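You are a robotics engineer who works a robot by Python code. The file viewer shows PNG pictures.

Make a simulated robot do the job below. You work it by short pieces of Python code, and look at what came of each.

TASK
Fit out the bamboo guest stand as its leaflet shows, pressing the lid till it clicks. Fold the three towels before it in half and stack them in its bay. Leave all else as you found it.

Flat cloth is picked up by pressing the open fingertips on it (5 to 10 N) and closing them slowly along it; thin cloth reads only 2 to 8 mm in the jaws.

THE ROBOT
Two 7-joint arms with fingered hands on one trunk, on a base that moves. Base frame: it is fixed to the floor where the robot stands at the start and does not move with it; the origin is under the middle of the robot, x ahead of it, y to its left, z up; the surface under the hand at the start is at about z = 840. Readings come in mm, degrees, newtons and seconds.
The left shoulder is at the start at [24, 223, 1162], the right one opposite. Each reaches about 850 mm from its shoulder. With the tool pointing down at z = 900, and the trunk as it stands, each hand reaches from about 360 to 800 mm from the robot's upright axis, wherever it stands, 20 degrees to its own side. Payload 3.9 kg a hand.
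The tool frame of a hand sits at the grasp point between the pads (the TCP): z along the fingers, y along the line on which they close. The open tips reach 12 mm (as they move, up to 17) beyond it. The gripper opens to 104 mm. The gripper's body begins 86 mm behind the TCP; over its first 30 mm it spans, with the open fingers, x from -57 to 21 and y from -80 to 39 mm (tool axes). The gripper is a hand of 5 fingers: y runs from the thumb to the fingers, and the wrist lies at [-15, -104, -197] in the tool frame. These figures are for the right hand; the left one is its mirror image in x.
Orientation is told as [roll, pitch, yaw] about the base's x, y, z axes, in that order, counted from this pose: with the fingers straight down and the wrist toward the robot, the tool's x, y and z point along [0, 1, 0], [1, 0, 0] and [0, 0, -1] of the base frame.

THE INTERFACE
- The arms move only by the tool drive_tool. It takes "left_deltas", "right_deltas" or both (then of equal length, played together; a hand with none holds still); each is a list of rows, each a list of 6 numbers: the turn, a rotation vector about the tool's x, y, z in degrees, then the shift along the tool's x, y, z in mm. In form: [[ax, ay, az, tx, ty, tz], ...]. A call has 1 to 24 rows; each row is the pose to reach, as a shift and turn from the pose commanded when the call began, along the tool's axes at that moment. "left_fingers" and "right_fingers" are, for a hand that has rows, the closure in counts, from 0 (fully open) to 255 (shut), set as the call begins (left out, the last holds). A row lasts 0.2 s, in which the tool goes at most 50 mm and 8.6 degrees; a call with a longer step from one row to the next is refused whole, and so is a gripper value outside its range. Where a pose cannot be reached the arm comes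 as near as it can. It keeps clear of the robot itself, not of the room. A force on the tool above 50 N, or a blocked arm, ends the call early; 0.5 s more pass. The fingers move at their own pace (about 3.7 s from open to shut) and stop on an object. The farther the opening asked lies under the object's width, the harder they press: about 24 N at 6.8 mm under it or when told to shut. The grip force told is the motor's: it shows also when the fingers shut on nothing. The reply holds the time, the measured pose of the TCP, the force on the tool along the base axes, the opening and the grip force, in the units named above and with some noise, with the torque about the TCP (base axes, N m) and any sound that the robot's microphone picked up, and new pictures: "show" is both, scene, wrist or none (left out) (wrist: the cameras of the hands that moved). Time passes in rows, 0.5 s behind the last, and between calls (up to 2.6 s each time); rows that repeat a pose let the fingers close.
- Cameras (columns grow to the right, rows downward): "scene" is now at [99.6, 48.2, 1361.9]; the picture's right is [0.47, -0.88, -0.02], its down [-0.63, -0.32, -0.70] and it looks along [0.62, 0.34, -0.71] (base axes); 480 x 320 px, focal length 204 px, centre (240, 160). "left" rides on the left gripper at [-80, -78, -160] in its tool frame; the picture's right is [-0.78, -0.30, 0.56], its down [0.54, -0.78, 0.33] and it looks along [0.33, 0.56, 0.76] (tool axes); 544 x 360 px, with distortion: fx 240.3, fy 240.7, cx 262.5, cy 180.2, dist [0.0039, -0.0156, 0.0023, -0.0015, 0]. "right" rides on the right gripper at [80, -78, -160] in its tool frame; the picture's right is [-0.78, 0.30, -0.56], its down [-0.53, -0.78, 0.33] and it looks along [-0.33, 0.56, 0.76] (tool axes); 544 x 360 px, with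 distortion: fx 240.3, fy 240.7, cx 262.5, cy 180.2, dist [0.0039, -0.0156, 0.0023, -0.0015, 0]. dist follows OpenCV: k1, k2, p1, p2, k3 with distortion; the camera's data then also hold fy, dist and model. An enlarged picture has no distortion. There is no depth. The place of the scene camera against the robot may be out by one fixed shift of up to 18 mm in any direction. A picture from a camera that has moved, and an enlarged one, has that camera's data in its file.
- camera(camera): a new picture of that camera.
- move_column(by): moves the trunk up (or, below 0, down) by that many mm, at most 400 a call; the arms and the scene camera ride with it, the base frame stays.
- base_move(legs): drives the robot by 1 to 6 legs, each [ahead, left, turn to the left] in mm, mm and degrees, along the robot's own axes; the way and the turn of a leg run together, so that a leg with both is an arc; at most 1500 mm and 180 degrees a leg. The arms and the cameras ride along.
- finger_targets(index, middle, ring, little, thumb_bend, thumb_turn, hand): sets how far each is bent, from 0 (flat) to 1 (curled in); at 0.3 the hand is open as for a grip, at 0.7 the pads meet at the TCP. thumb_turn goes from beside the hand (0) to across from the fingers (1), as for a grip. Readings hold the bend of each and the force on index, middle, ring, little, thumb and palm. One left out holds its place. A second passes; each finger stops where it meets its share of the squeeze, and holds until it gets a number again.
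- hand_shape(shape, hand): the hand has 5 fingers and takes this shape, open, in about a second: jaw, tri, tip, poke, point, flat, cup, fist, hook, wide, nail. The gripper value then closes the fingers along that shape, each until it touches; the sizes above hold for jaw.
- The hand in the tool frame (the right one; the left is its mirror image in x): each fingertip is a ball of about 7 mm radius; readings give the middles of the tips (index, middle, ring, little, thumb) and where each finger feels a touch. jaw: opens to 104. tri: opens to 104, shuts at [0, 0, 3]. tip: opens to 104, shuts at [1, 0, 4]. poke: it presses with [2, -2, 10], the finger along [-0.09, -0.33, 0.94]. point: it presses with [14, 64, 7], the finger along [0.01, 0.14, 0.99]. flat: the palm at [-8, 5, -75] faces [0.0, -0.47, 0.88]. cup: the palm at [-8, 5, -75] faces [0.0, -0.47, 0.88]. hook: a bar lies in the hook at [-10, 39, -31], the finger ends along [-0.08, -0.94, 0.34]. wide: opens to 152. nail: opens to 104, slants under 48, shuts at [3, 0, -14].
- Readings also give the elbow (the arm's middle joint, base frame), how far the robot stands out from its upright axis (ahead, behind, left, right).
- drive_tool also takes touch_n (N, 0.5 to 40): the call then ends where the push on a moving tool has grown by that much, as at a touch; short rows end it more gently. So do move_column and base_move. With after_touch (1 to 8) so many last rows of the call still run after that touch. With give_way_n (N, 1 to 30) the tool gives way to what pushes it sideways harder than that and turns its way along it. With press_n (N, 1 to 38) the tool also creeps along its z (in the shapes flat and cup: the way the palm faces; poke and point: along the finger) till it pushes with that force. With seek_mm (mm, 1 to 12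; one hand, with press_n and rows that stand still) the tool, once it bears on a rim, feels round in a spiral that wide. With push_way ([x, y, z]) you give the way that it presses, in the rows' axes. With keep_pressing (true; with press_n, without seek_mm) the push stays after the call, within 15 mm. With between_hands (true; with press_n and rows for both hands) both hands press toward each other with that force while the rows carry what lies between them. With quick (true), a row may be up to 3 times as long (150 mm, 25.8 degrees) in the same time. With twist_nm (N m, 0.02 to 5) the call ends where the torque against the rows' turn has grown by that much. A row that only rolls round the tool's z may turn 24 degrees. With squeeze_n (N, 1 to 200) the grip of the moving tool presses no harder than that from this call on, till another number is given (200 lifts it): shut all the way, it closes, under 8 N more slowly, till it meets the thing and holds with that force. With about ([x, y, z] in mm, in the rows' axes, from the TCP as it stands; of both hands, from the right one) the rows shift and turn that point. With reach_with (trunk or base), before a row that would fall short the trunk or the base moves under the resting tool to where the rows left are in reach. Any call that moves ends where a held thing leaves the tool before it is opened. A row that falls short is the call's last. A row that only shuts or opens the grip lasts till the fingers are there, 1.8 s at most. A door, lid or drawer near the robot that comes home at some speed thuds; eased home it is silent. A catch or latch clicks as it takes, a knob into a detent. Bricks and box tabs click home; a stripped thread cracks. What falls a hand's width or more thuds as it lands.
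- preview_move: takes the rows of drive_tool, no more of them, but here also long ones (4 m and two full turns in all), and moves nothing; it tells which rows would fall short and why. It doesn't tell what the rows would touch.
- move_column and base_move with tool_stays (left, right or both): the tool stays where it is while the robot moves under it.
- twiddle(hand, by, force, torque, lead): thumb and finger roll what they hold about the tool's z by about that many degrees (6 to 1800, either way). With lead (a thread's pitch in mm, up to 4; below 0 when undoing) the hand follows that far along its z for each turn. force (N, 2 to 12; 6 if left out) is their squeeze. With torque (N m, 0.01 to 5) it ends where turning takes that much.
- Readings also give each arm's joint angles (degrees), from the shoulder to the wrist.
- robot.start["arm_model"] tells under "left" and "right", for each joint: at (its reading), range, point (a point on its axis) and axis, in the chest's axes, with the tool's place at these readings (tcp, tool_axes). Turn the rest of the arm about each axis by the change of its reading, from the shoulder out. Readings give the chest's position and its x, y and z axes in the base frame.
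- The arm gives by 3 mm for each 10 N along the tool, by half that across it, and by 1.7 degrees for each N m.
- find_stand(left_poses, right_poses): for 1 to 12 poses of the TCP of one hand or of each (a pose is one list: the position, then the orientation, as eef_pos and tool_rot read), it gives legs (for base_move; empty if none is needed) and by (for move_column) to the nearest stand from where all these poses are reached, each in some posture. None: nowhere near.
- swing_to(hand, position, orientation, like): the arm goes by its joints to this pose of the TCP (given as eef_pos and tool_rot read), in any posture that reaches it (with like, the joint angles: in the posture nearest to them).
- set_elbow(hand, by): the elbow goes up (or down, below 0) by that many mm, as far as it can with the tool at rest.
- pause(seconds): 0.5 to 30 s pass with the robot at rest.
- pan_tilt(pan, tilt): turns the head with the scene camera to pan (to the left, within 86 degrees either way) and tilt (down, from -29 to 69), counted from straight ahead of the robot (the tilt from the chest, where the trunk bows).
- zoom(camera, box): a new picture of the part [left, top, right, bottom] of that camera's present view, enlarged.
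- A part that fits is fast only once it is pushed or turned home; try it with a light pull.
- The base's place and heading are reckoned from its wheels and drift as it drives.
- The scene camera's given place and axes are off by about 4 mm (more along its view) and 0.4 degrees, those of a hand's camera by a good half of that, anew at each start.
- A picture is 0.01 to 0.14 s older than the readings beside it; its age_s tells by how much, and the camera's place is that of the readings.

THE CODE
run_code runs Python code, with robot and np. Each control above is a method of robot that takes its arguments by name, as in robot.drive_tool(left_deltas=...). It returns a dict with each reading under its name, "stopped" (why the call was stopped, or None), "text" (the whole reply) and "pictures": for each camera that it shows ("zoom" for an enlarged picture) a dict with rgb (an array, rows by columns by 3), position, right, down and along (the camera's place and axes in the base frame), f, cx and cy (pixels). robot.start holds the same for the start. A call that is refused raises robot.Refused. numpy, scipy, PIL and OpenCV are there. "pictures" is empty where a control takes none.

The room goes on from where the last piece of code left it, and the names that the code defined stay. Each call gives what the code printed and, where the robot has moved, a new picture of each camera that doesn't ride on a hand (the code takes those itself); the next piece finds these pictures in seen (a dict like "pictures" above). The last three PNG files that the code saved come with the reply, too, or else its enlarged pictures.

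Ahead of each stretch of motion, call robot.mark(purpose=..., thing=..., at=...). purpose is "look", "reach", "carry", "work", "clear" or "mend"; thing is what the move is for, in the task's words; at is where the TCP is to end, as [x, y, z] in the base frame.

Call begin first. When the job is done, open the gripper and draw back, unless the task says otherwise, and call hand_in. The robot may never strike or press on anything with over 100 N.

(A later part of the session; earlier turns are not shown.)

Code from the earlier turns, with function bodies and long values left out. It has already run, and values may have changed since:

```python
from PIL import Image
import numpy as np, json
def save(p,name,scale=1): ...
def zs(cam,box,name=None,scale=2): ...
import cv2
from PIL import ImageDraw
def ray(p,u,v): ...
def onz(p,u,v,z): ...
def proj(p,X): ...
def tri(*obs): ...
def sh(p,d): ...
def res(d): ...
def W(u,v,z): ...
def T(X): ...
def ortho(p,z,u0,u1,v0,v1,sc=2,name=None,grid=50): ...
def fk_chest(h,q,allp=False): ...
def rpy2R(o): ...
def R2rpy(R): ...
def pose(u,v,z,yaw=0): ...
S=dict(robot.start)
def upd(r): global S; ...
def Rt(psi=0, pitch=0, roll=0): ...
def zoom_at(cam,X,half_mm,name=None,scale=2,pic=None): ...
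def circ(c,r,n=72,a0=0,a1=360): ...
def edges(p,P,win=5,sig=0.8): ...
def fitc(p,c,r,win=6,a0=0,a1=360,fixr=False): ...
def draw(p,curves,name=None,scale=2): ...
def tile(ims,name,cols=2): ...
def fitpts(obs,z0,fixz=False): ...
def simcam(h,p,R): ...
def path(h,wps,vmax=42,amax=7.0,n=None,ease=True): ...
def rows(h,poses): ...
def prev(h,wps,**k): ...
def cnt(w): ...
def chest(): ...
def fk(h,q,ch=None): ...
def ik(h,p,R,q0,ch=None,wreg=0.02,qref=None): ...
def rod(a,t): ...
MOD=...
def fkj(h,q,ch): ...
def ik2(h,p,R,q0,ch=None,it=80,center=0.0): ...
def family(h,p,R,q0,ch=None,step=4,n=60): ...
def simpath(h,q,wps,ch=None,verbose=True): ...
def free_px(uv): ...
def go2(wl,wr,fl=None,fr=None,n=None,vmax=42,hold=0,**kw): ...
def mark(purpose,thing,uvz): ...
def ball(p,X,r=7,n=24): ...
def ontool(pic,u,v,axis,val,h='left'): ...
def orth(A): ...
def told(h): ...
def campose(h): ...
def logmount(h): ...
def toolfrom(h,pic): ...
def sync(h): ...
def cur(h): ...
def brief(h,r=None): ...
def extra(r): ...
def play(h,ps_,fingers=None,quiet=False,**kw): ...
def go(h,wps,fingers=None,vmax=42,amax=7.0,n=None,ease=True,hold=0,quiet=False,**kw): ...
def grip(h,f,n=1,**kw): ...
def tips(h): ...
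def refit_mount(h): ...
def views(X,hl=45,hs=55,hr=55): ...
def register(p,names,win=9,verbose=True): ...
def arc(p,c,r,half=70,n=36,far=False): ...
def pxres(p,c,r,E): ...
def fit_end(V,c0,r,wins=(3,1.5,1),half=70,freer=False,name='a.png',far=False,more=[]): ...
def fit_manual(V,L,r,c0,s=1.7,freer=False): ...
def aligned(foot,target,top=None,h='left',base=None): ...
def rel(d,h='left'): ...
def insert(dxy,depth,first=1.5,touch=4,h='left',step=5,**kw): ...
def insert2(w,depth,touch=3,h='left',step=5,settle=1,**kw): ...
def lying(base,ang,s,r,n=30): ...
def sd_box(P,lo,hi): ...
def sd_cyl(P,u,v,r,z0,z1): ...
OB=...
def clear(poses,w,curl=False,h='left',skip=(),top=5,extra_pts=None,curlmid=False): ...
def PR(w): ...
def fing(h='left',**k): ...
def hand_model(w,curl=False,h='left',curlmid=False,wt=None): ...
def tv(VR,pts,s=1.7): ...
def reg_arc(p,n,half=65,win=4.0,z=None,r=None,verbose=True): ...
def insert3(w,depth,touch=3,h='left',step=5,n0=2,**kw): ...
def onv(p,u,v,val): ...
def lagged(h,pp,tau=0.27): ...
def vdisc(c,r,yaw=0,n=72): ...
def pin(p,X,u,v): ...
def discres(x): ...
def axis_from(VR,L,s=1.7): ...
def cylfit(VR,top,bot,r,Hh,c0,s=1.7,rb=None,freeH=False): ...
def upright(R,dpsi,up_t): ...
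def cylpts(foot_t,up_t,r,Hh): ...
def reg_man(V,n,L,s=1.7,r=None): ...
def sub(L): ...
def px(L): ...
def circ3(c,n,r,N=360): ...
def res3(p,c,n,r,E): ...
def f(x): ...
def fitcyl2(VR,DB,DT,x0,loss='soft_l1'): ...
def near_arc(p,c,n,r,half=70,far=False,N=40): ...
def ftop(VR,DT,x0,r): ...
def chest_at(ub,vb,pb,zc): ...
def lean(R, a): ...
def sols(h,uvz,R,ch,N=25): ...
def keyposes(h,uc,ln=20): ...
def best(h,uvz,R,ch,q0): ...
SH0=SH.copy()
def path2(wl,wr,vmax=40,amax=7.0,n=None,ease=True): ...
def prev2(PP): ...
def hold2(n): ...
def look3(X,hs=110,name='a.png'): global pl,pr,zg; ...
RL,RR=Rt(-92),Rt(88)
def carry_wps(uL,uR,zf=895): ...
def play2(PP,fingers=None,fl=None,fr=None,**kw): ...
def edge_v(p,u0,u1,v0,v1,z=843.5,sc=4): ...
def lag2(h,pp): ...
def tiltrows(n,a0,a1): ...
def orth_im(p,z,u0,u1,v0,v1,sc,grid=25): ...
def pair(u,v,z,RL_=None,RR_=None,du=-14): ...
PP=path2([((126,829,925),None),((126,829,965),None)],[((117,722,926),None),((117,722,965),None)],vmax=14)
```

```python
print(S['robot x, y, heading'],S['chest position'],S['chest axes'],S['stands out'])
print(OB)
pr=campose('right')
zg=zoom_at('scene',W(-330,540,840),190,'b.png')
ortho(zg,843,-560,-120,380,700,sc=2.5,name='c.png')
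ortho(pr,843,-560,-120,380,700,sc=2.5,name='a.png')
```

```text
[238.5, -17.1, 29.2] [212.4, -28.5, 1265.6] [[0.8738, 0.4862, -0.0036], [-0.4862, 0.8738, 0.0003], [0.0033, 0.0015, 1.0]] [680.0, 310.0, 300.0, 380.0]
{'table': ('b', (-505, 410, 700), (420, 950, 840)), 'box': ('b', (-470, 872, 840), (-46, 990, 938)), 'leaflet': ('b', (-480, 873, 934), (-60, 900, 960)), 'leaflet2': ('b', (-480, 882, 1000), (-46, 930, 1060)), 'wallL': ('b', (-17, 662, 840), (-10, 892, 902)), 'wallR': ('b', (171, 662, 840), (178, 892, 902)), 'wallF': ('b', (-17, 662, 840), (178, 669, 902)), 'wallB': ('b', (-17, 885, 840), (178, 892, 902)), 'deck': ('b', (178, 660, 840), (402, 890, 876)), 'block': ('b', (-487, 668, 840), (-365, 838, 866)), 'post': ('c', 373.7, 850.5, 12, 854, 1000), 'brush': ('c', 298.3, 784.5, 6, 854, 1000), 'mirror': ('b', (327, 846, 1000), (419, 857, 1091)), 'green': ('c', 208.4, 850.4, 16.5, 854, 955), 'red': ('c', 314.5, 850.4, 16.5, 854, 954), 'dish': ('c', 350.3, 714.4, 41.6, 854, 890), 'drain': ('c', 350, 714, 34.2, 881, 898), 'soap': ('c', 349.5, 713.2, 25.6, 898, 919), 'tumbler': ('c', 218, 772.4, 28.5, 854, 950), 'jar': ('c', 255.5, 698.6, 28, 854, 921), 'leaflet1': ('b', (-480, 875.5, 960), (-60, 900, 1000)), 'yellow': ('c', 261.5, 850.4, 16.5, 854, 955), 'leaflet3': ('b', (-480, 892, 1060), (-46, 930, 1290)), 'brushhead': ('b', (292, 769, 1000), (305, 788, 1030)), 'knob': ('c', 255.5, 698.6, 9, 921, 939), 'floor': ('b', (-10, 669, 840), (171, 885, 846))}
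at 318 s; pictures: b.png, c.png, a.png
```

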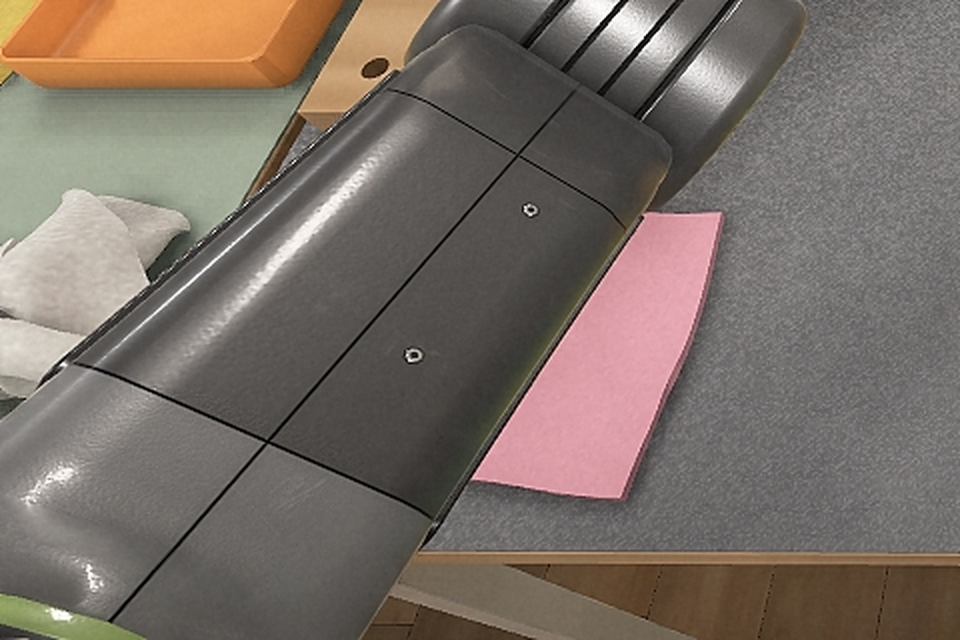

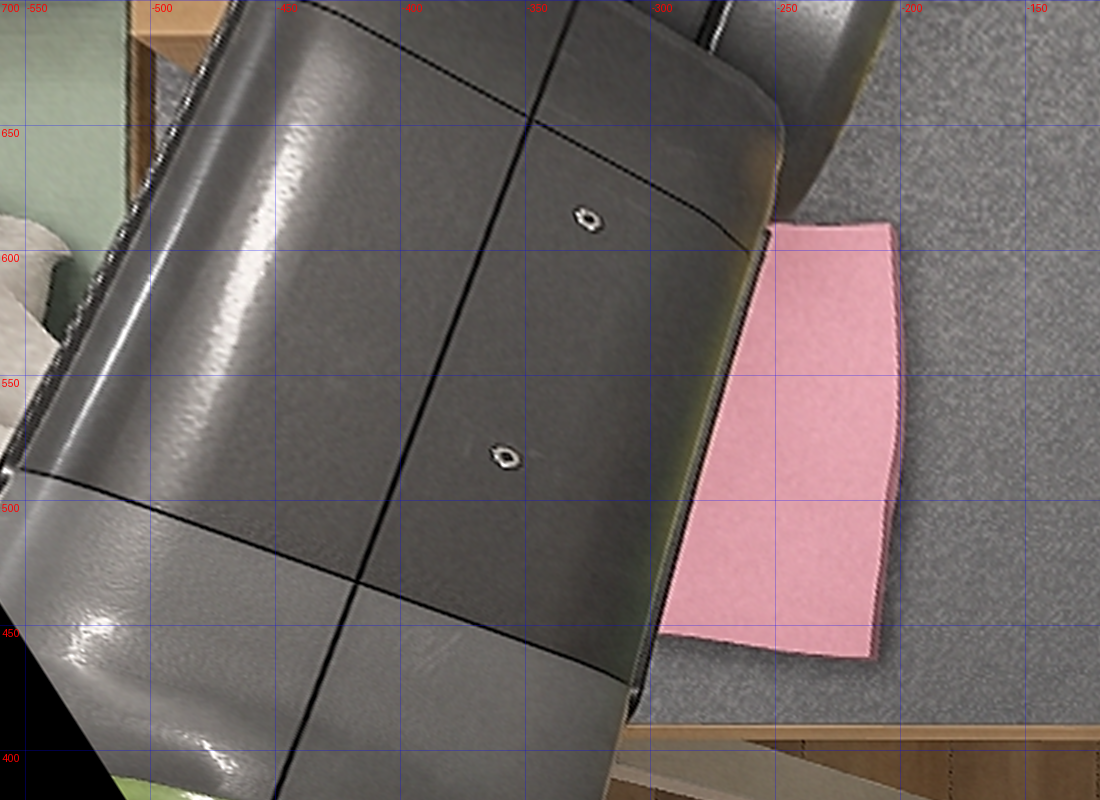

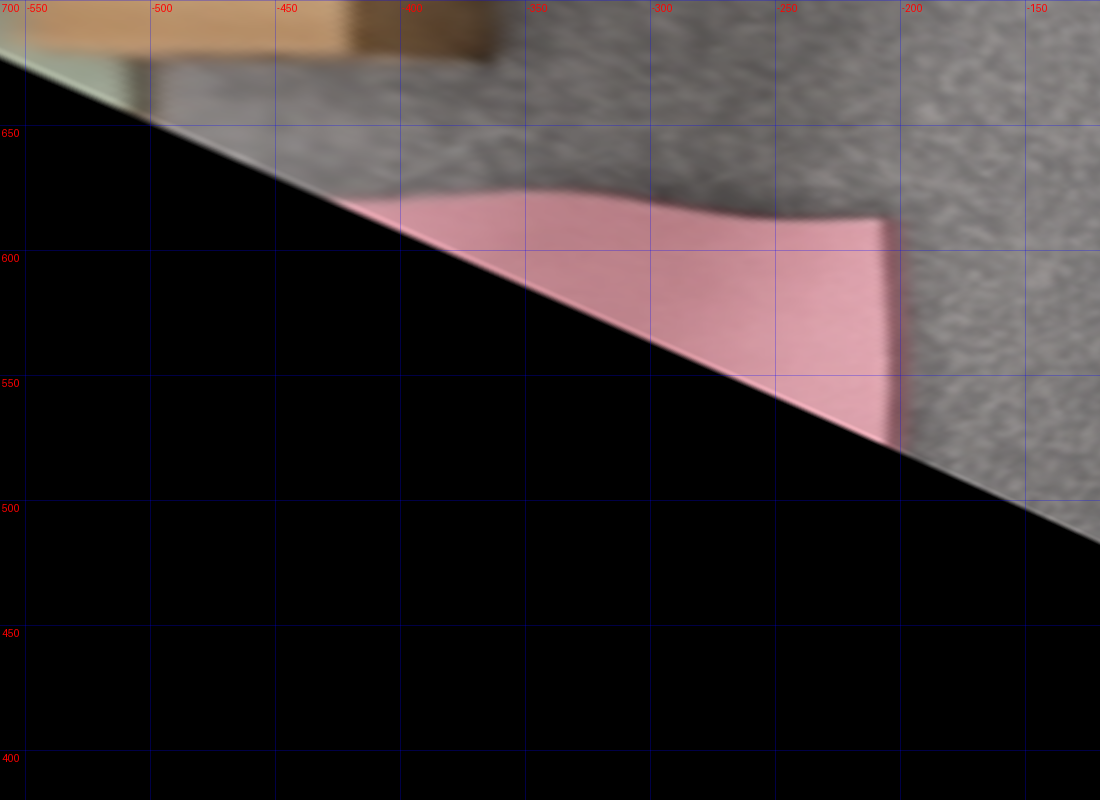

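```python
PP=path2([((95,770,972),None),((-74,585,935),RL)],[((86,663,972),None),((-81,478,935),RR)],vmax=42)
prev2(PP)
clear(lagged('left',PP['left']),70,h='left'); clear(lagged('right',PP['right']),70,h='right')
ch=chest()
for h,(u,v),R in (('left',(-74,585),RL),('right',(-81,478),RR)):
    print(h,MOD[h]['rg'].T)
    simpath(h,S[h+'_joint angles'],[((u,v,935),R),((u,v,850),R),((u,v,1025),R)])
```

```text
9 every row is in reach
clearance [((19.1, 'middle', 0), 'green'), ((34.1, 'index', 9), 'tumbler'), ((43.1, 'ring', 43), 'wallF'), ((44.3, 'ring', 45), 'wallL'), ((50.6, 'index', 0), 'wallR')]
clearance [((41.6, 'thumb', 0), 'tumbler'), ((53.8, 'thumb', 0), 'wallR'), ((56.3, 'index', 14), 'wallF'), ((66.8, 'ring', 25), 'wallL'), ((74.3, 'thumb', 0), 'jar')]
left [[ -66.  -23. -147.    2. -164. -115. -172.]
 [ 170.  147.  147.  144.  164.  115.  172.]]
    (-74, 585, 935) [ 32.  48. -35. 103.  88. -81. -58.] err 0.0 elbow [-330.  346. 1083.]
    (-74, 585, 850) [ 27.  44. -38.  94.  84. -74. -67.] err 0.0 elbow [-314.  333. 1057.]
    (-74, 585, 1025) [ 41.  49. -32. 108.  94. -89. -48.] err 0.0 elbow [-335.  369. 1112.]
right [[ -66.  -23. -147.    2. -164. -115. -172.]
 [ 170.  147.  147.  144.  164.  115.  172.]]
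    (-81, 478, 935) [ 69.  -1. -94.  96.  60. -52.  14.] err 0.0 elbow [ 325.  517. 1146.]
    (-81, 478, 850) [  61.   -2. -100.   88.   55.  -44.   10.] err 0.0 elbow [ 321.  496. 1104.]
    (-81, 478, 1025) [ 78.  -2. -87. 101.  69. -60.  16.] err 0.0 elbow [ 323.  531. 1195.]
at 318 s; pictures: scene
```

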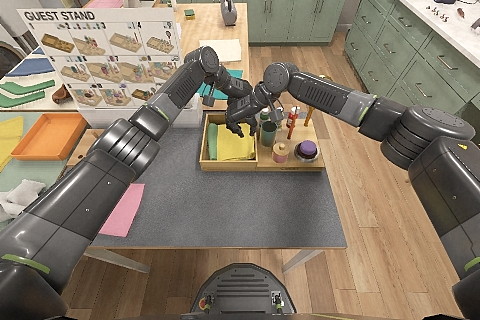

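```python
p0=robot.start['pictures']['scene']
im=Image.fromarray(p0['rgb'].astype(np.uint8)).resize((1440,960),Image.LANCZOS); d=ImageDraw.Draw(im)
for X in [(-597,346,840),(-597,346,1000),(-510,410,840),(-510,200,840),(-140,197,0),(-445,197,0)]:
    c=proj(p0,W(*X))[0]*3; d.ellipse([c[0]-5,c[1]-5,c[0]+5,c[1]+5],outline=(255,0,0),width=2); d.text((c[0]+6,c[1]),str(X),fill=(255,0,0))
im.save('a.png')
z=zs('scene',[0,100,240,260]); save(z,'b.png',2)
```

```text
at 318 s; pictures: a.png, b.png
```

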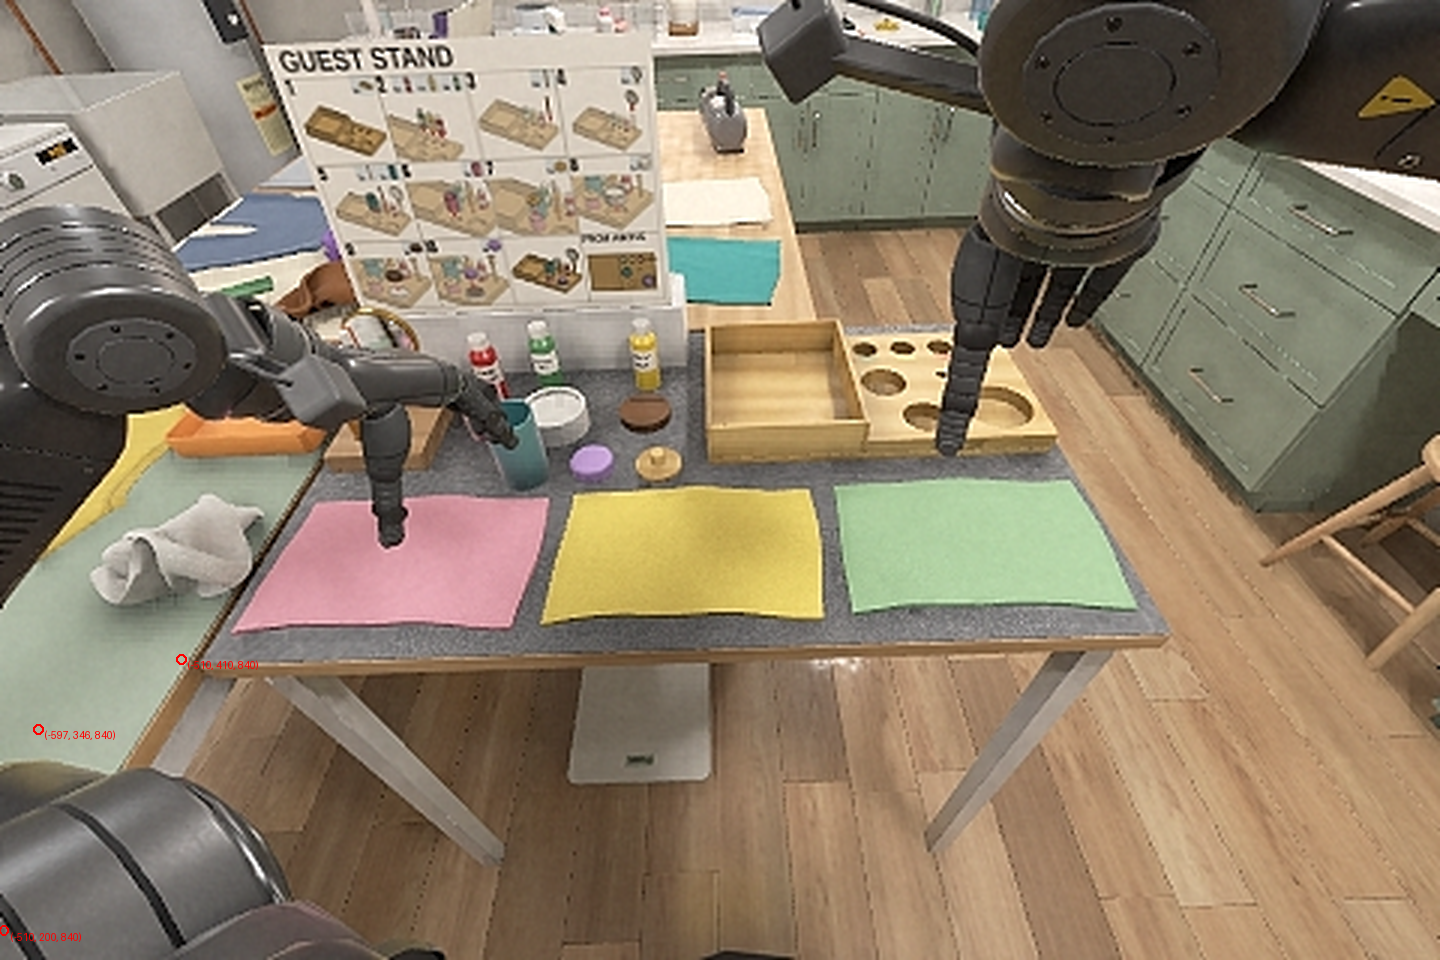

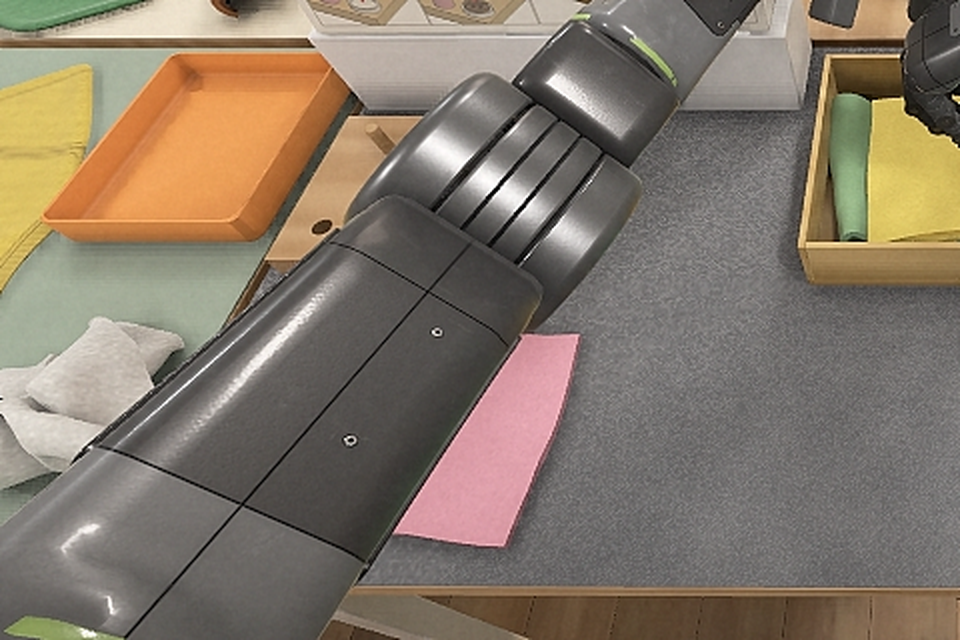

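```python
for px in [(568,783),(710,783),(495,865),(935,850)]: print(px,T(onz(p0,px[0]/3,px[1]/3,0)))
# pink corners in the start picture
zz=p0
for px in [(232,632),(512,626),(548,498),(320,500)]: print(px,T(onz(sh(p0,SH0) if 'SH0' in globals() else p0,px[0]/3,px[1]/3,844)))
mark('reach','pink towel',(-341,585,935))
r=play2(PP,fingers=cnt(100))
```

```text
(568, 783) [-333.1  573.9    0. ]
(710, 783) [-33.  565.4   0. ]
(495, 865) [-452.3  426.7   -0. ]
(935, 850) [404.  429.7   0. ]
(232, 632) [-487.4  442.6  844. ]
(512, 626) [-211.4  439.9  844. ]
(548, 498) [-206.4  611.6  844. ]
(320, 500) [-478.5  619.4  844. ]
left t 321.2 uvz [-74.3 585.1 935.5] rpy [  0.    0.3 -91.7] F [0.5 0.2 0.3] M [ 0.05  0.06 -0.01] w 96.8 ff 0.1 [0.1, 0.0, 0.0, 0.0, 0.0, 0.0] stop None
   cam-derived [-74.3 585.3 935.4] cmd [-74. 585. 935.] q [ 35.  50. -39. 103.  89. -79. -56.] el [-336.  349. 1093.] tips [[-6.0, 55.3, 3.1], [11.5, 56.8, 4.0], [28.8, 56.9, 0.3], [43.0, 56.6, -19.3], [-0.3, -57.0, 2.0]]
right t 321.2 uvz [-82.2 477.9 934.3] rpy [-0.2  0.3 87.9] F [-0.1 -0.4 -0.1] M [ 0.02 -0.06 -0.02] w 97.9 ff 0.0 [0.0, 0.0, 0.1, 0.0, 0.0, 0.0] stop None
   cam-derived [-82.2 478.  934.2] cmd [-81. 478. 935.] q [ 69.  -1. -94.  97.  60. -52.  14.] el [ 325.  515. 1148.] tips [[5.4, 54.9, 3.7], [-10.9, 57.2, 3.8], [-27.3, 56.2, -0.2], [-43.4, 55.5, -17.8], [0.3, -58.0, 2.2]]
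at 321 s; pictures: scene
```

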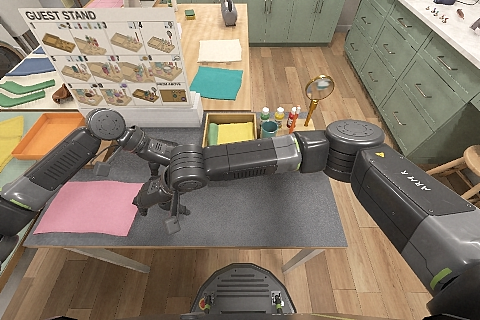

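```python
zg=zoom_at('scene',W(-345,530,840),130,'b.png')
raw=ortho(zg,845,-540,-160,400,670,sc=3,name='a.png')
def pinkmask(raw):
    r_,g_,b_=[raw[...,i].astype(int) for i in range(3)]
    m=((r_-g_>28)&(b_>g_-3)).astype(np.uint8); n,lab,st,_=cv2.connectedComponentsWithStats(m); return lab==1+st[1:,4].argmax()
m=pinkmask(raw)
for v in (450,465,478,500,530,560,585,605):
    row=np.where(m[int((670-v)*3)])[0]
    if len(row): print(v,round(-540+row.min()/3,1),round(-540+row.max()/3,1),'mid',round(-540+(row.min()+row.max())/6,1))
for u in (-470,-400,-345,-280,-220):
    col=np.where(m[:,int((u+540)*3)])[0]; print(u,round(670-col.max()/3,1),round(670-col.min()/3,1))
```

```text
450 -485.0 -207.3 mid -346.2
465 -484.3 -205.7 mid -345.0
478 -484.3 -204.3 mid -344.3
500 -485.0 -201.0 mid -343.0
530 -482.7 -212.3 mid -347.5
560 -479.7 -222.0 mid -350.8
585 -478.0 -214.0 mid -346.0
605 -472.7 -209.7 mid -341.2
-470 442.3 611.7
-400 447.7 615.7
-345 445.3 619.3
-280 444.3 613.0
-220 436.0 609.0
at 321 s; pictures: b.png, a.png
```

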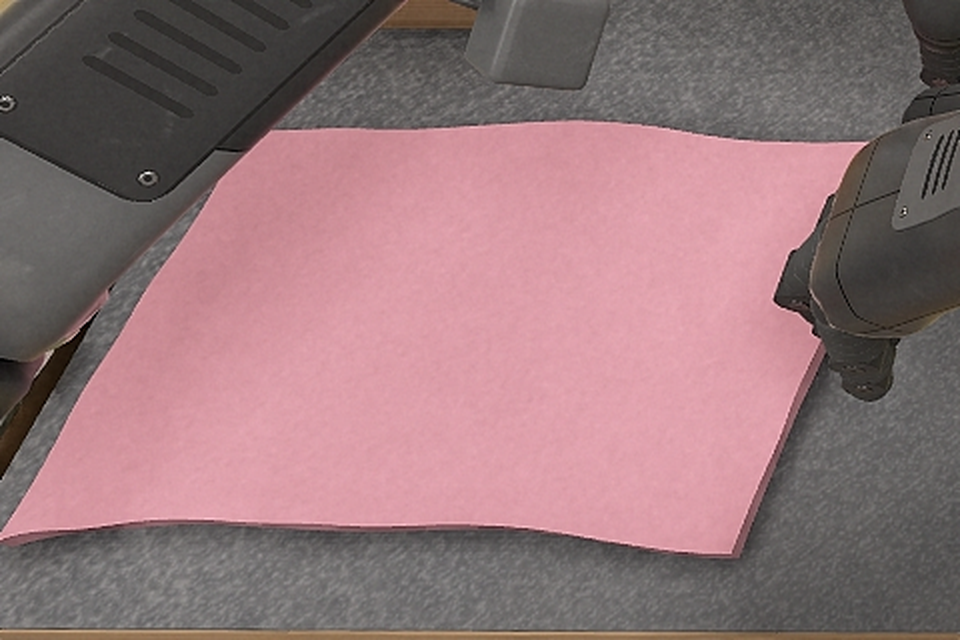

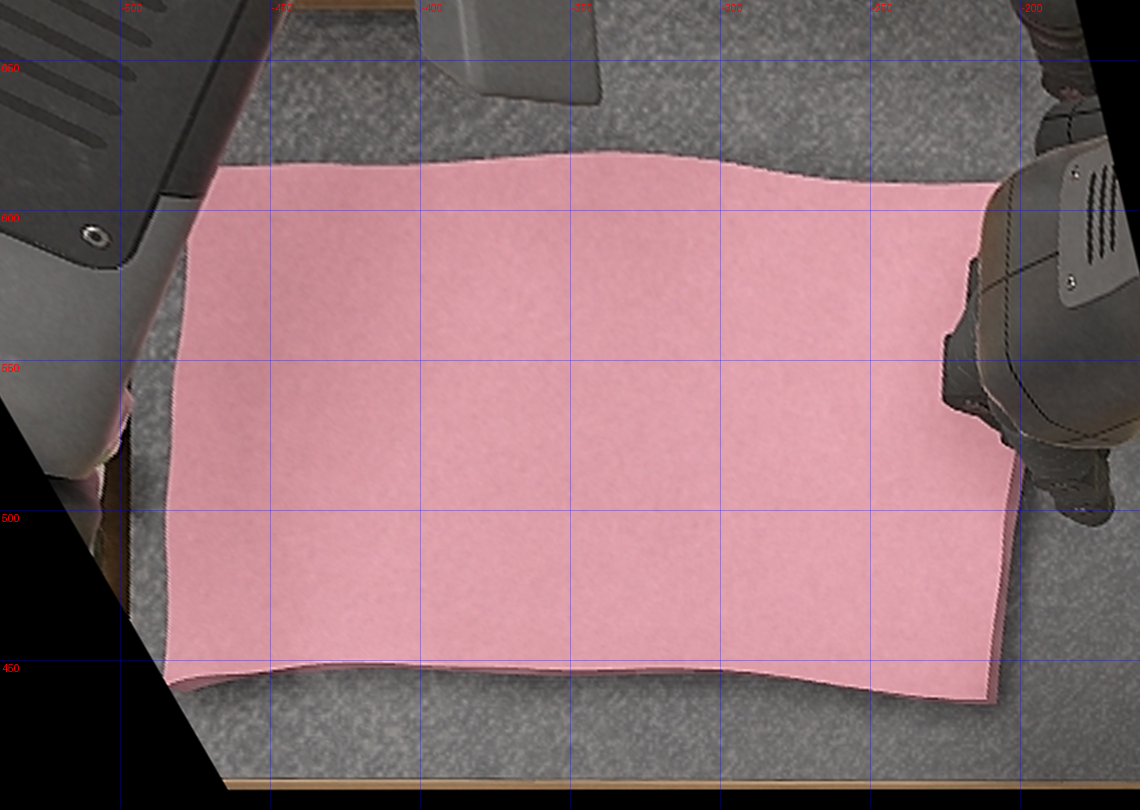

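```python
mark('reach','pink towel',(-341,585,935))
r=upd(robot.base_move(legs=[[0,266,0]])); print(r['stopped'],S['robot x, y, heading'],T(np.r_[S['robot x, y, heading'][:2],0]))
sync('left'); sync('right')
for h in ('left','right'): print(h,T(cur(h)[0]))
pl=campose('left'); pr=campose('right'); zg=zoom_at('scene',W(-345,530,840),130)
tile([orth_im(pl,845,-540,-160,390,690,2.2,50),orth_im(pr,845,-540,-160,390,690,2.2,50),orth_im(zg,845,-540,-160,390,690,2.2,50)],'a.png')
```

```text
None [106.8, 213.9, 29.4] [-135.3  197.1    0. ]
left [-339.5  584.3  934.9]
right [-347.4  477.5  934.5]
at 323 s; pictures: scene, a.png
```

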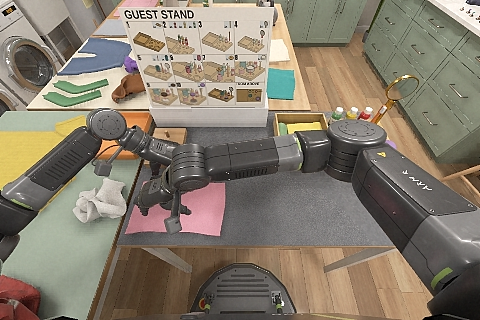

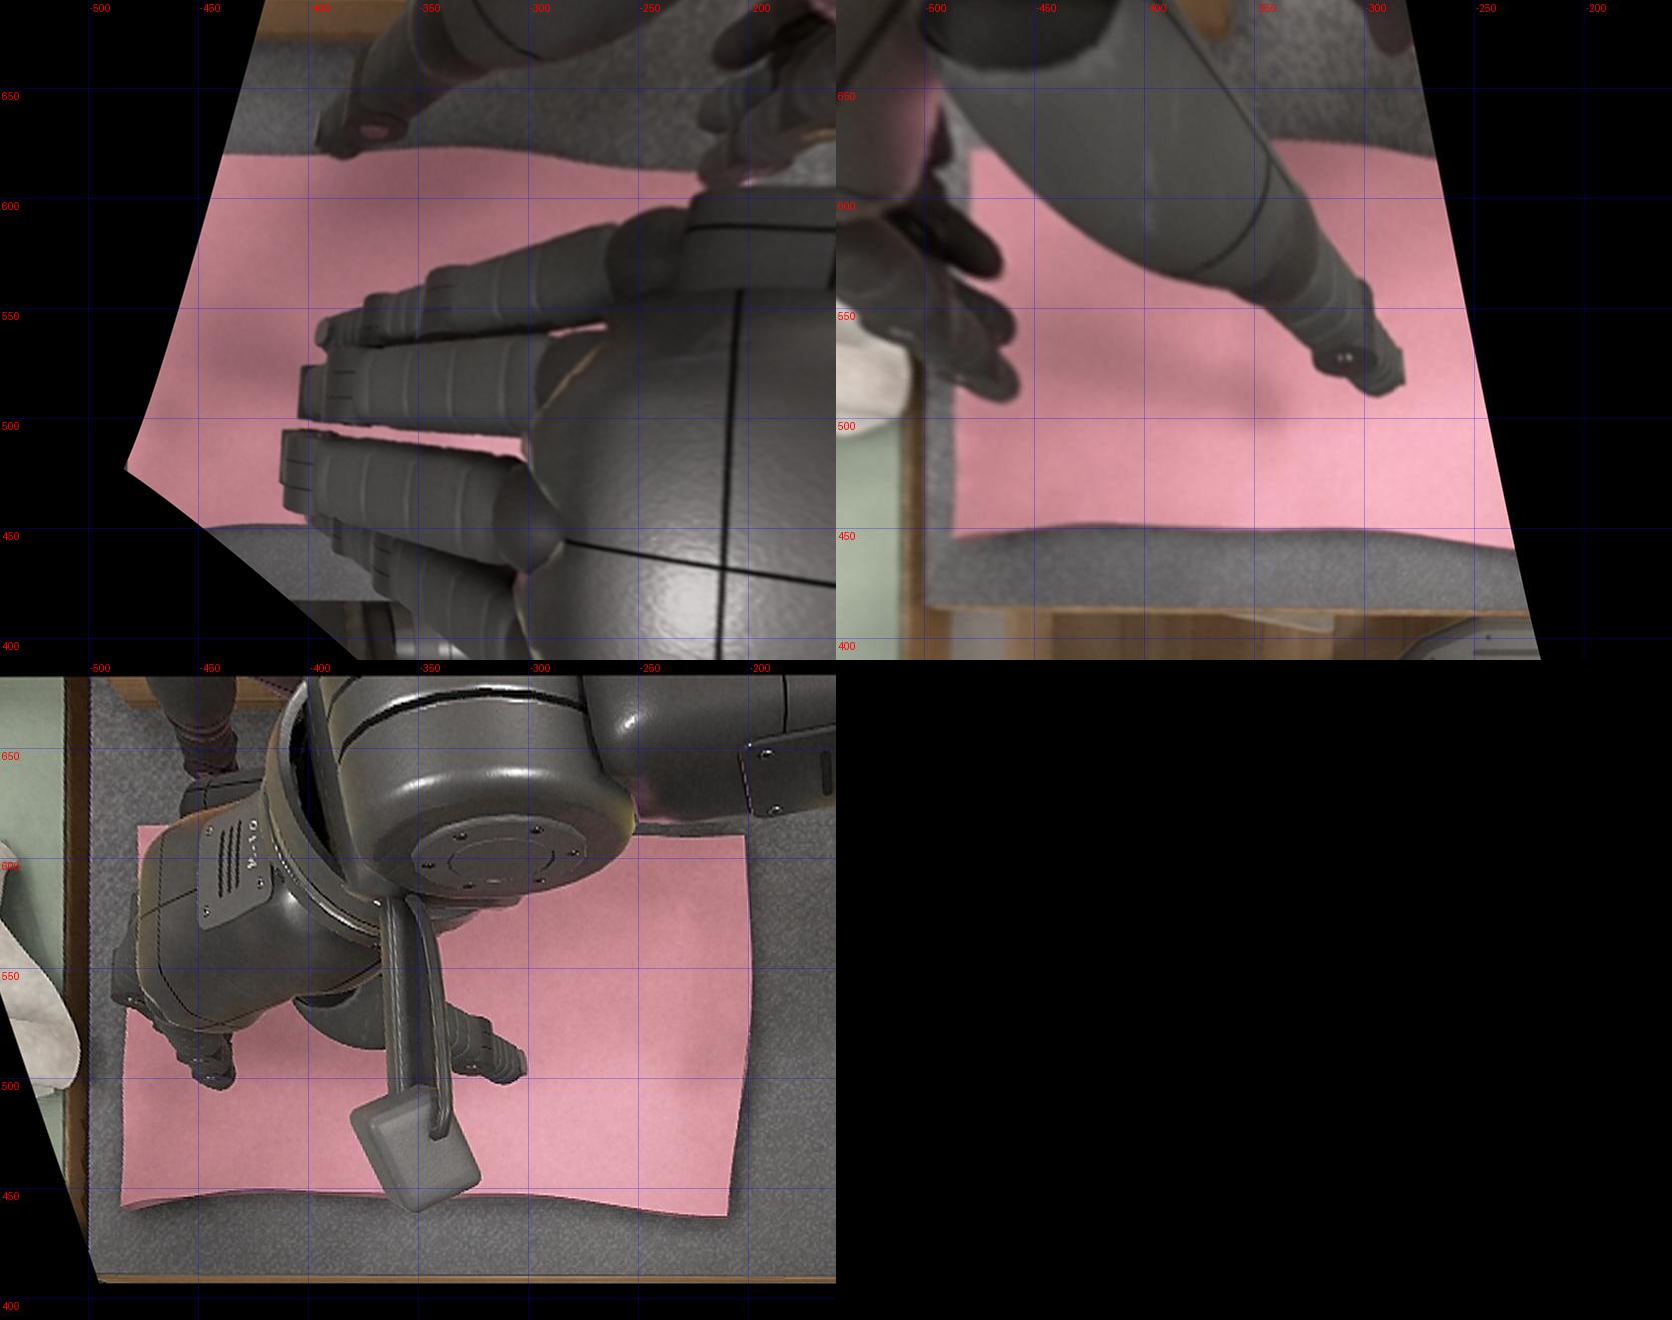

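```python
mark('reach','pink towel',(-339,585,855))
PP=path2([((-339,585,862),RL)],[((-343,478.5,862),RR)],vmax=30)
r=play2(PP)
r=play2(hold2(5),press_n=7)
for h in ('left','right'): print(h,S[h+'_finger forces'],S[h+'_force'],S[h+'_torque'],S[h+'_bend'])
look3((-343,530,850),130)
```

```text
left t 325.1 uvz [-336.4  585.5  863. ] rpy [  0.1   0.3 -91.8] F [ 0.3 -0.3  0.4] M [0.08 0.01 0.02] w 96.8 ff 0.1 [0.0, 0.0, 0.0, 0.0, 0.0, 0.0] stop None
   cam-derived [-336.5  585.6  863. ] cmd [-339.  585.  862.] q [ 30.  46. -42.  96.  85. -73. -64.] el [-586.  339. 1068.] tips [[-6.0, 55.3, 3.1], [11.5, 56.8, 4.0], [28.8, 56.9, 0.3], [43.0, 56.6, -19.3], [-0.3, -57.0, 2.0]]
right t 325.1 uvz [-340.2  479.1  862.1] rpy [-0.1  0.  87.8] F [-0.3 -0.4 -0.2] M [ 0.   -0.08 -0.02] w 97.9 ff 0.2 [0.0, 0.1, 0.0, 0.0, 0.0, 0.1] stop None
   cam-derived [-340.2  479.   862.2] cmd [-343.   478.5  862. ] q [ 62.  -0. -99.  90.  56. -46.  10.] el [  65.  495. 1110.] tips [[5.4, 54.9, 3.7], [-10.9, 57.2, 3.8], [-27.3, 56.2, -0.2], [-43.4, 55.5, -17.8], [0.3, -58.0, 2.2]]
left t 326.6 uvz [-335.7  585.8  853.9] rpy [  0.3  -0.2 -91.7] F [-1.1  0.1  5.7] M [-0.12 -0.13  0.06] w 99.4 ff 0.1 [0.0, 0.0, 0.1, 0.0, 0.0, 0.0] stop None
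   cam-derived [-335.7  586.   853.6] cmd [-335.7  586.   853.6] q [ 29.  46. -42.  95.  85. -72. -66.] el [-585.  337. 1065.] tips [[-6.0, 55.3, 3.1], [11.5, 56.8, 4.0], [28.8, 56.9, 0.3], [43.0, 56.6, -19.3], [-0.3, -57.0, 2.0]]
right t 326.6 uvz [-341.4  478.7  853.2] rpy [-0.3 -0.6 87.8] F [ 2.  -0.2  5.9] M [ 0.24 -0.03 -0.06] w 94.6 ff 0.1 [0.1, 0.0, 0.0, 0.1, 0.0, 0.1] stop None
   cam-derived [-341.6  478.7  853.2] cmd [-341.6  478.7  853.2] q [ 61.  -0. -99.  89.  55. -44.   9.] el [  65.  492. 1104.] tips [[6.2, 57.0, 2.6], [-10.6, 55.8, 4.0], [-27.3, 56.2, -0.2], [-43.4, 55.5, -17.8], [0.2, -59.0, 0.8]]
  > left_mean force: [-0.18, 0.28, 2.62]
  > right_mean force: [0.22, -0.75, 2.78]
left [0.0, 0.0, 0.1, 0.0, 0.0, 0.0] [-0.4, 1.0, 5.7] [-0.12, -0.13, 0.06] [0.32, 0.32, 0.32, 0.32, 0.31, 0.97]
right [0.1, 0.0, 0.0, 0.1, 0.0, 0.1] [0.8, -1.9, 5.9] [0.24, -0.03, -0.06] [0.31, 0.32, 0.32, 0.31, 0.34, 0.98]
at 327 s; pictures: scene, a.png
```

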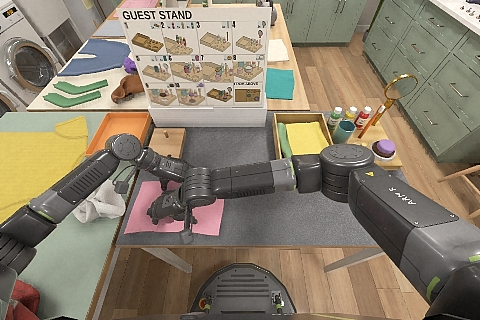

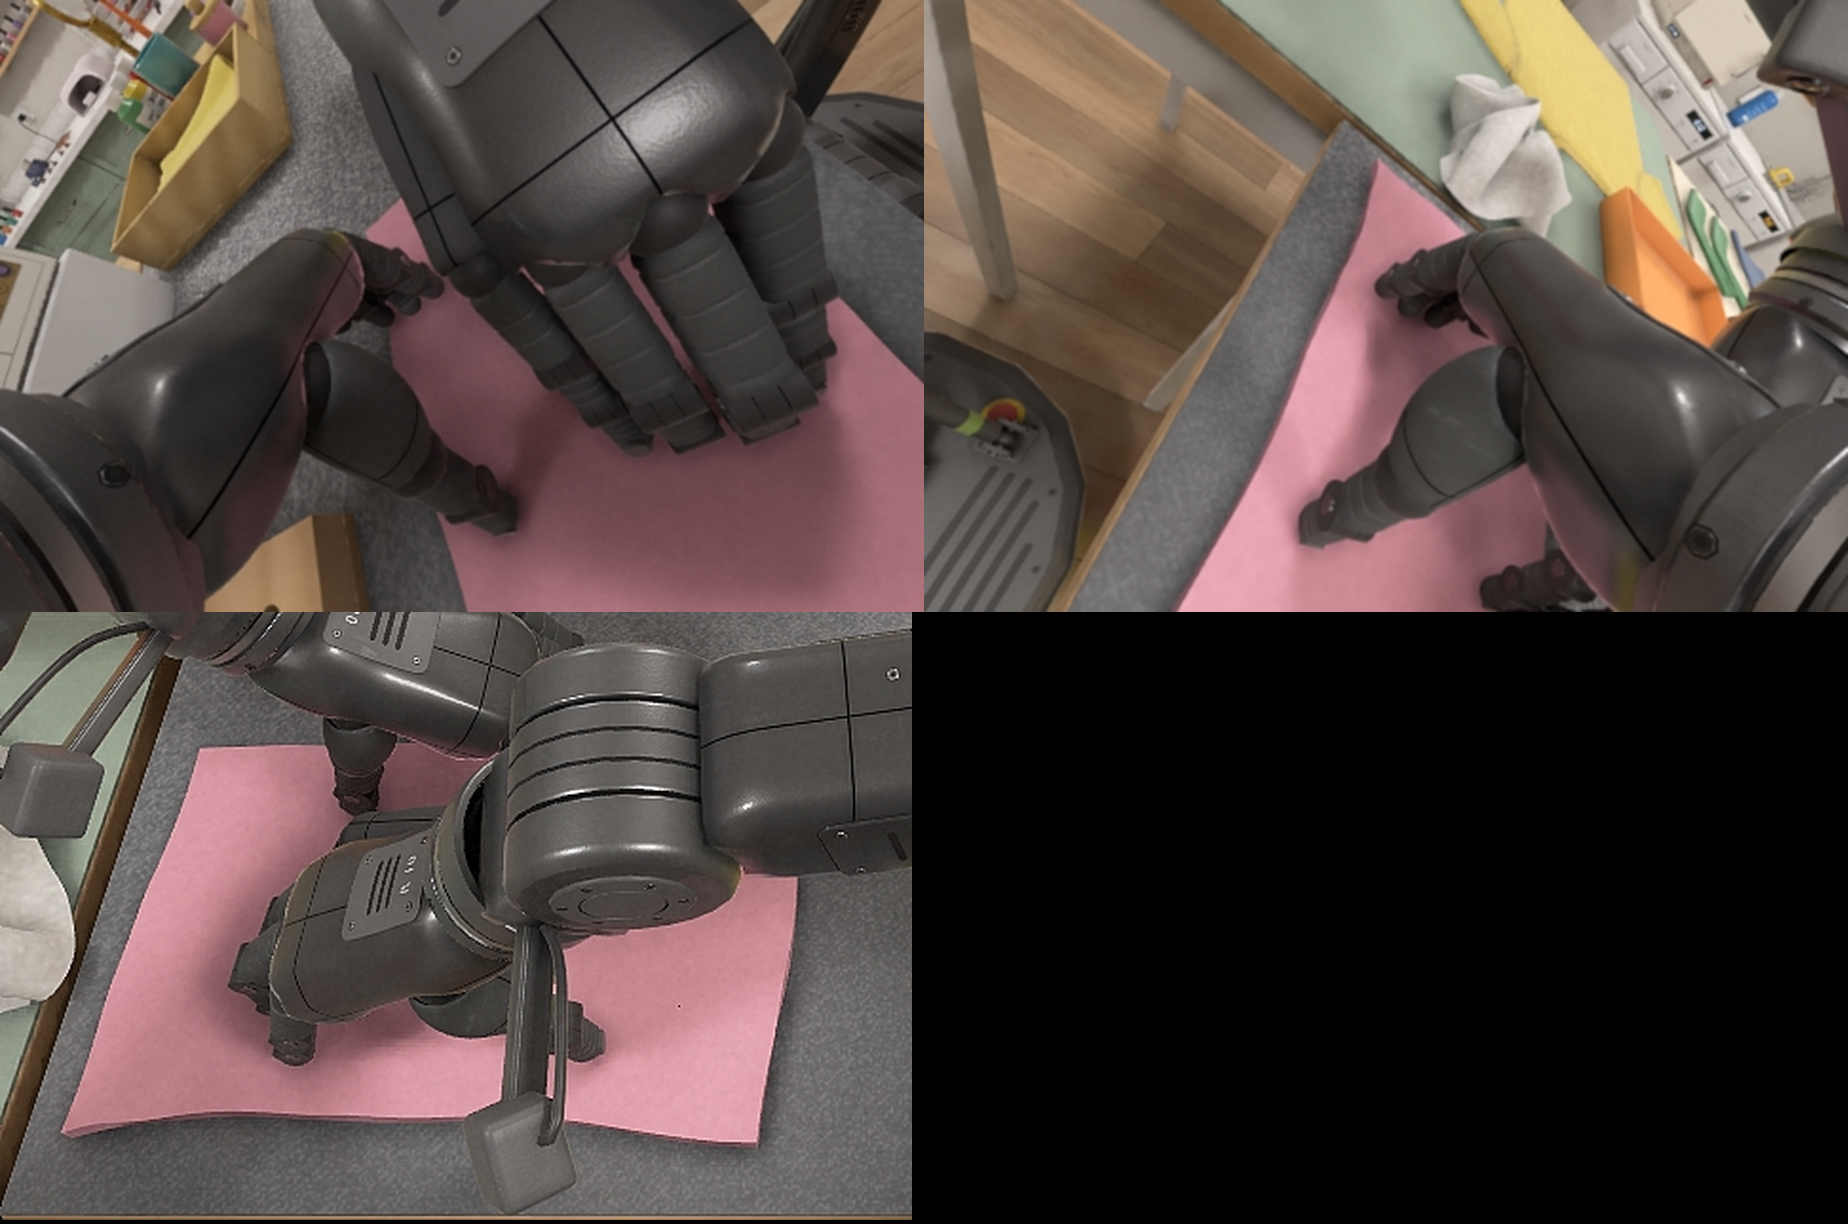

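```python
mark('work','pink towel',(-336,586,856))
r=play2(tiltrows(9,-0.3,-0.5),fingers=cnt(48),press_n=7,squeeze_n=12)
for h in ('left','right'): print(h,S[h+'_finger forces'],S[h+'_force'],S[h+'_torque'],S[h+'_bend'])
look3((-343,530,860),130)
```

```text
left t 329.0 uvz [-333.3  584.9  853.7] rpy [  0.1  -0.7 -92.1] F [5.1 0.1 7.3] M [-0.08 -0.05 -0.04] w 38.3 ff 1.1 [0.0, 0.1, 0.1, 0.0, 0.1, 0.1] stop None
   cam-derived [-333.3  585.   853.6] cmd [-333.3  585.   853.6] q [ 29.  46. -42.  94.  86. -72. -66.] el [-584.  337. 1064.] tips [[-6.2, 25.8, 3.6], [10.2, 29.2, 4.4], [27.5, 21.5, 0.5], [41.7, 24.2, -12.4], [-0.4, -19.7, 2.3]]
right t 329.0 uvz [-340.8  478.8  853.8] rpy [-0.3 -0.5 88. ] F [ 0.7 -0.3  5.5] M [-0.08 -0.13 -0.02] w 35.2 ff 4.0 [0.0, 0.0, 0.1, 0.1, 0.0, 0.0] stop None
   cam-derived [-341.   478.8  853.9] cmd [-341.   478.8  853.9] q [ 61.  -0. -99.  89.  55. -44.   9.] el [  65.  492. 1105.] tips [[5.6, 18.4, 2.9], [-11.0, 20.2, 3.2], [-27.4, 18.2, -0.1], [-43.3, 19.7, -11.9], [-0.2, -28.2, 2.4]]
left [0.0, 0.1, 0.1, 0.0, 0.1, 0.1] [2.5, -4.4, 7.3] [-0.08, -0.05, -0.04] [0.56, 0.53, 0.59, 0.59, 0.57, 1.0]
right [0.0, 0.0, 0.1, 0.1, 0.0, 0.0] [0.1, -0.7, 5.5] [-0.08, -0.13, -0.02] [0.63, 0.6, 0.62, 0.62, 0.53, 1.0]
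at 329 s; pictures: scene, a.png
```

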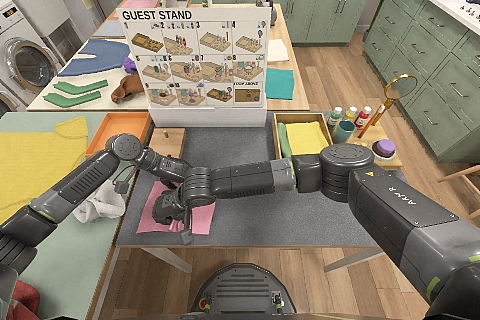

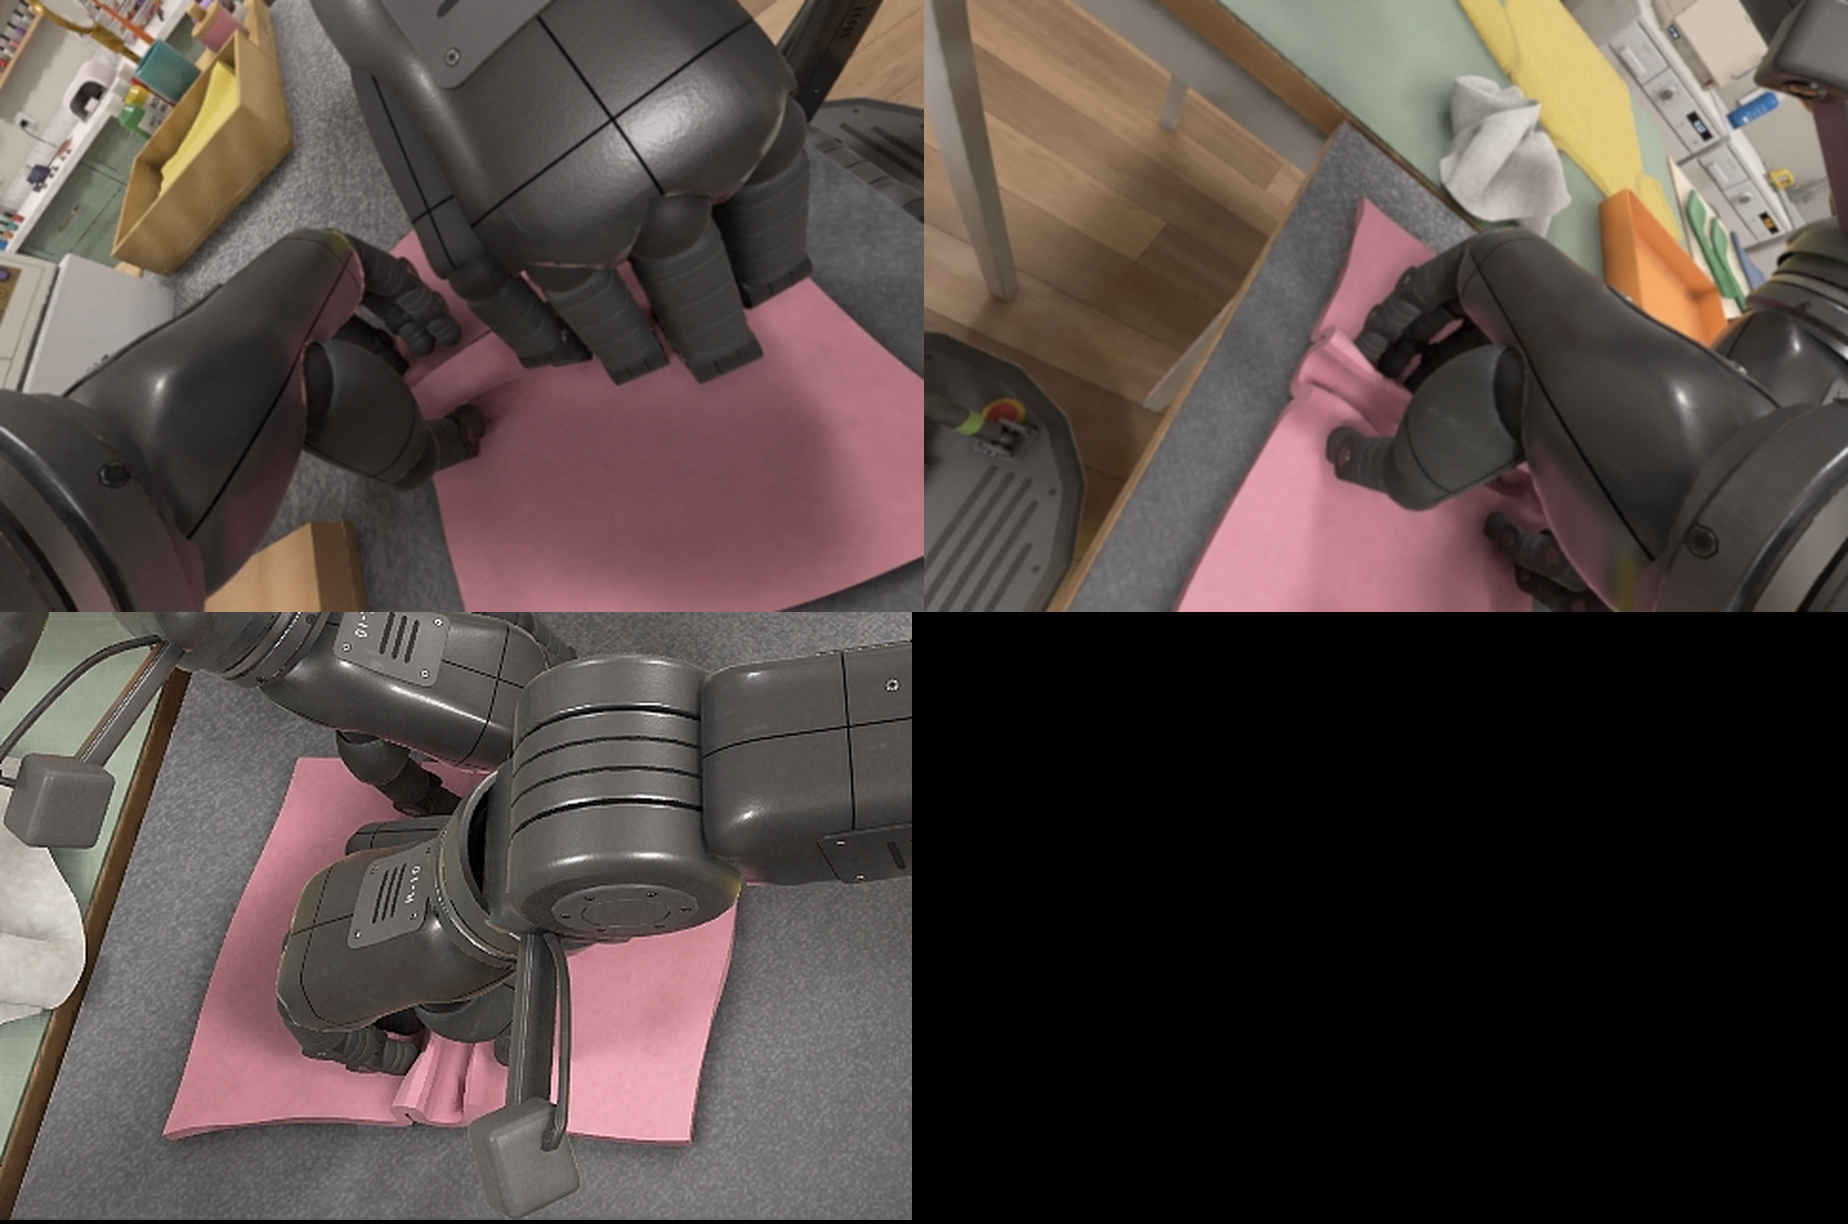

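```python
z1=zoom_at('scene',W(-340,465,855),45)
z2=zoom_at('right',W(-340,462,855),45)
z3=zoom_at('left',W(-335,590,855),45)
tile([draw(z1,[],scale=1.9),draw(z2,[],scale=1.7),draw(z3,[],scale=1.7)],'a.png')
raw=ortho(zg,845,-540,-160,400,670,sc=3,name='b.png')
```

```text
at 329 s; pictures: a.png, b.png
```

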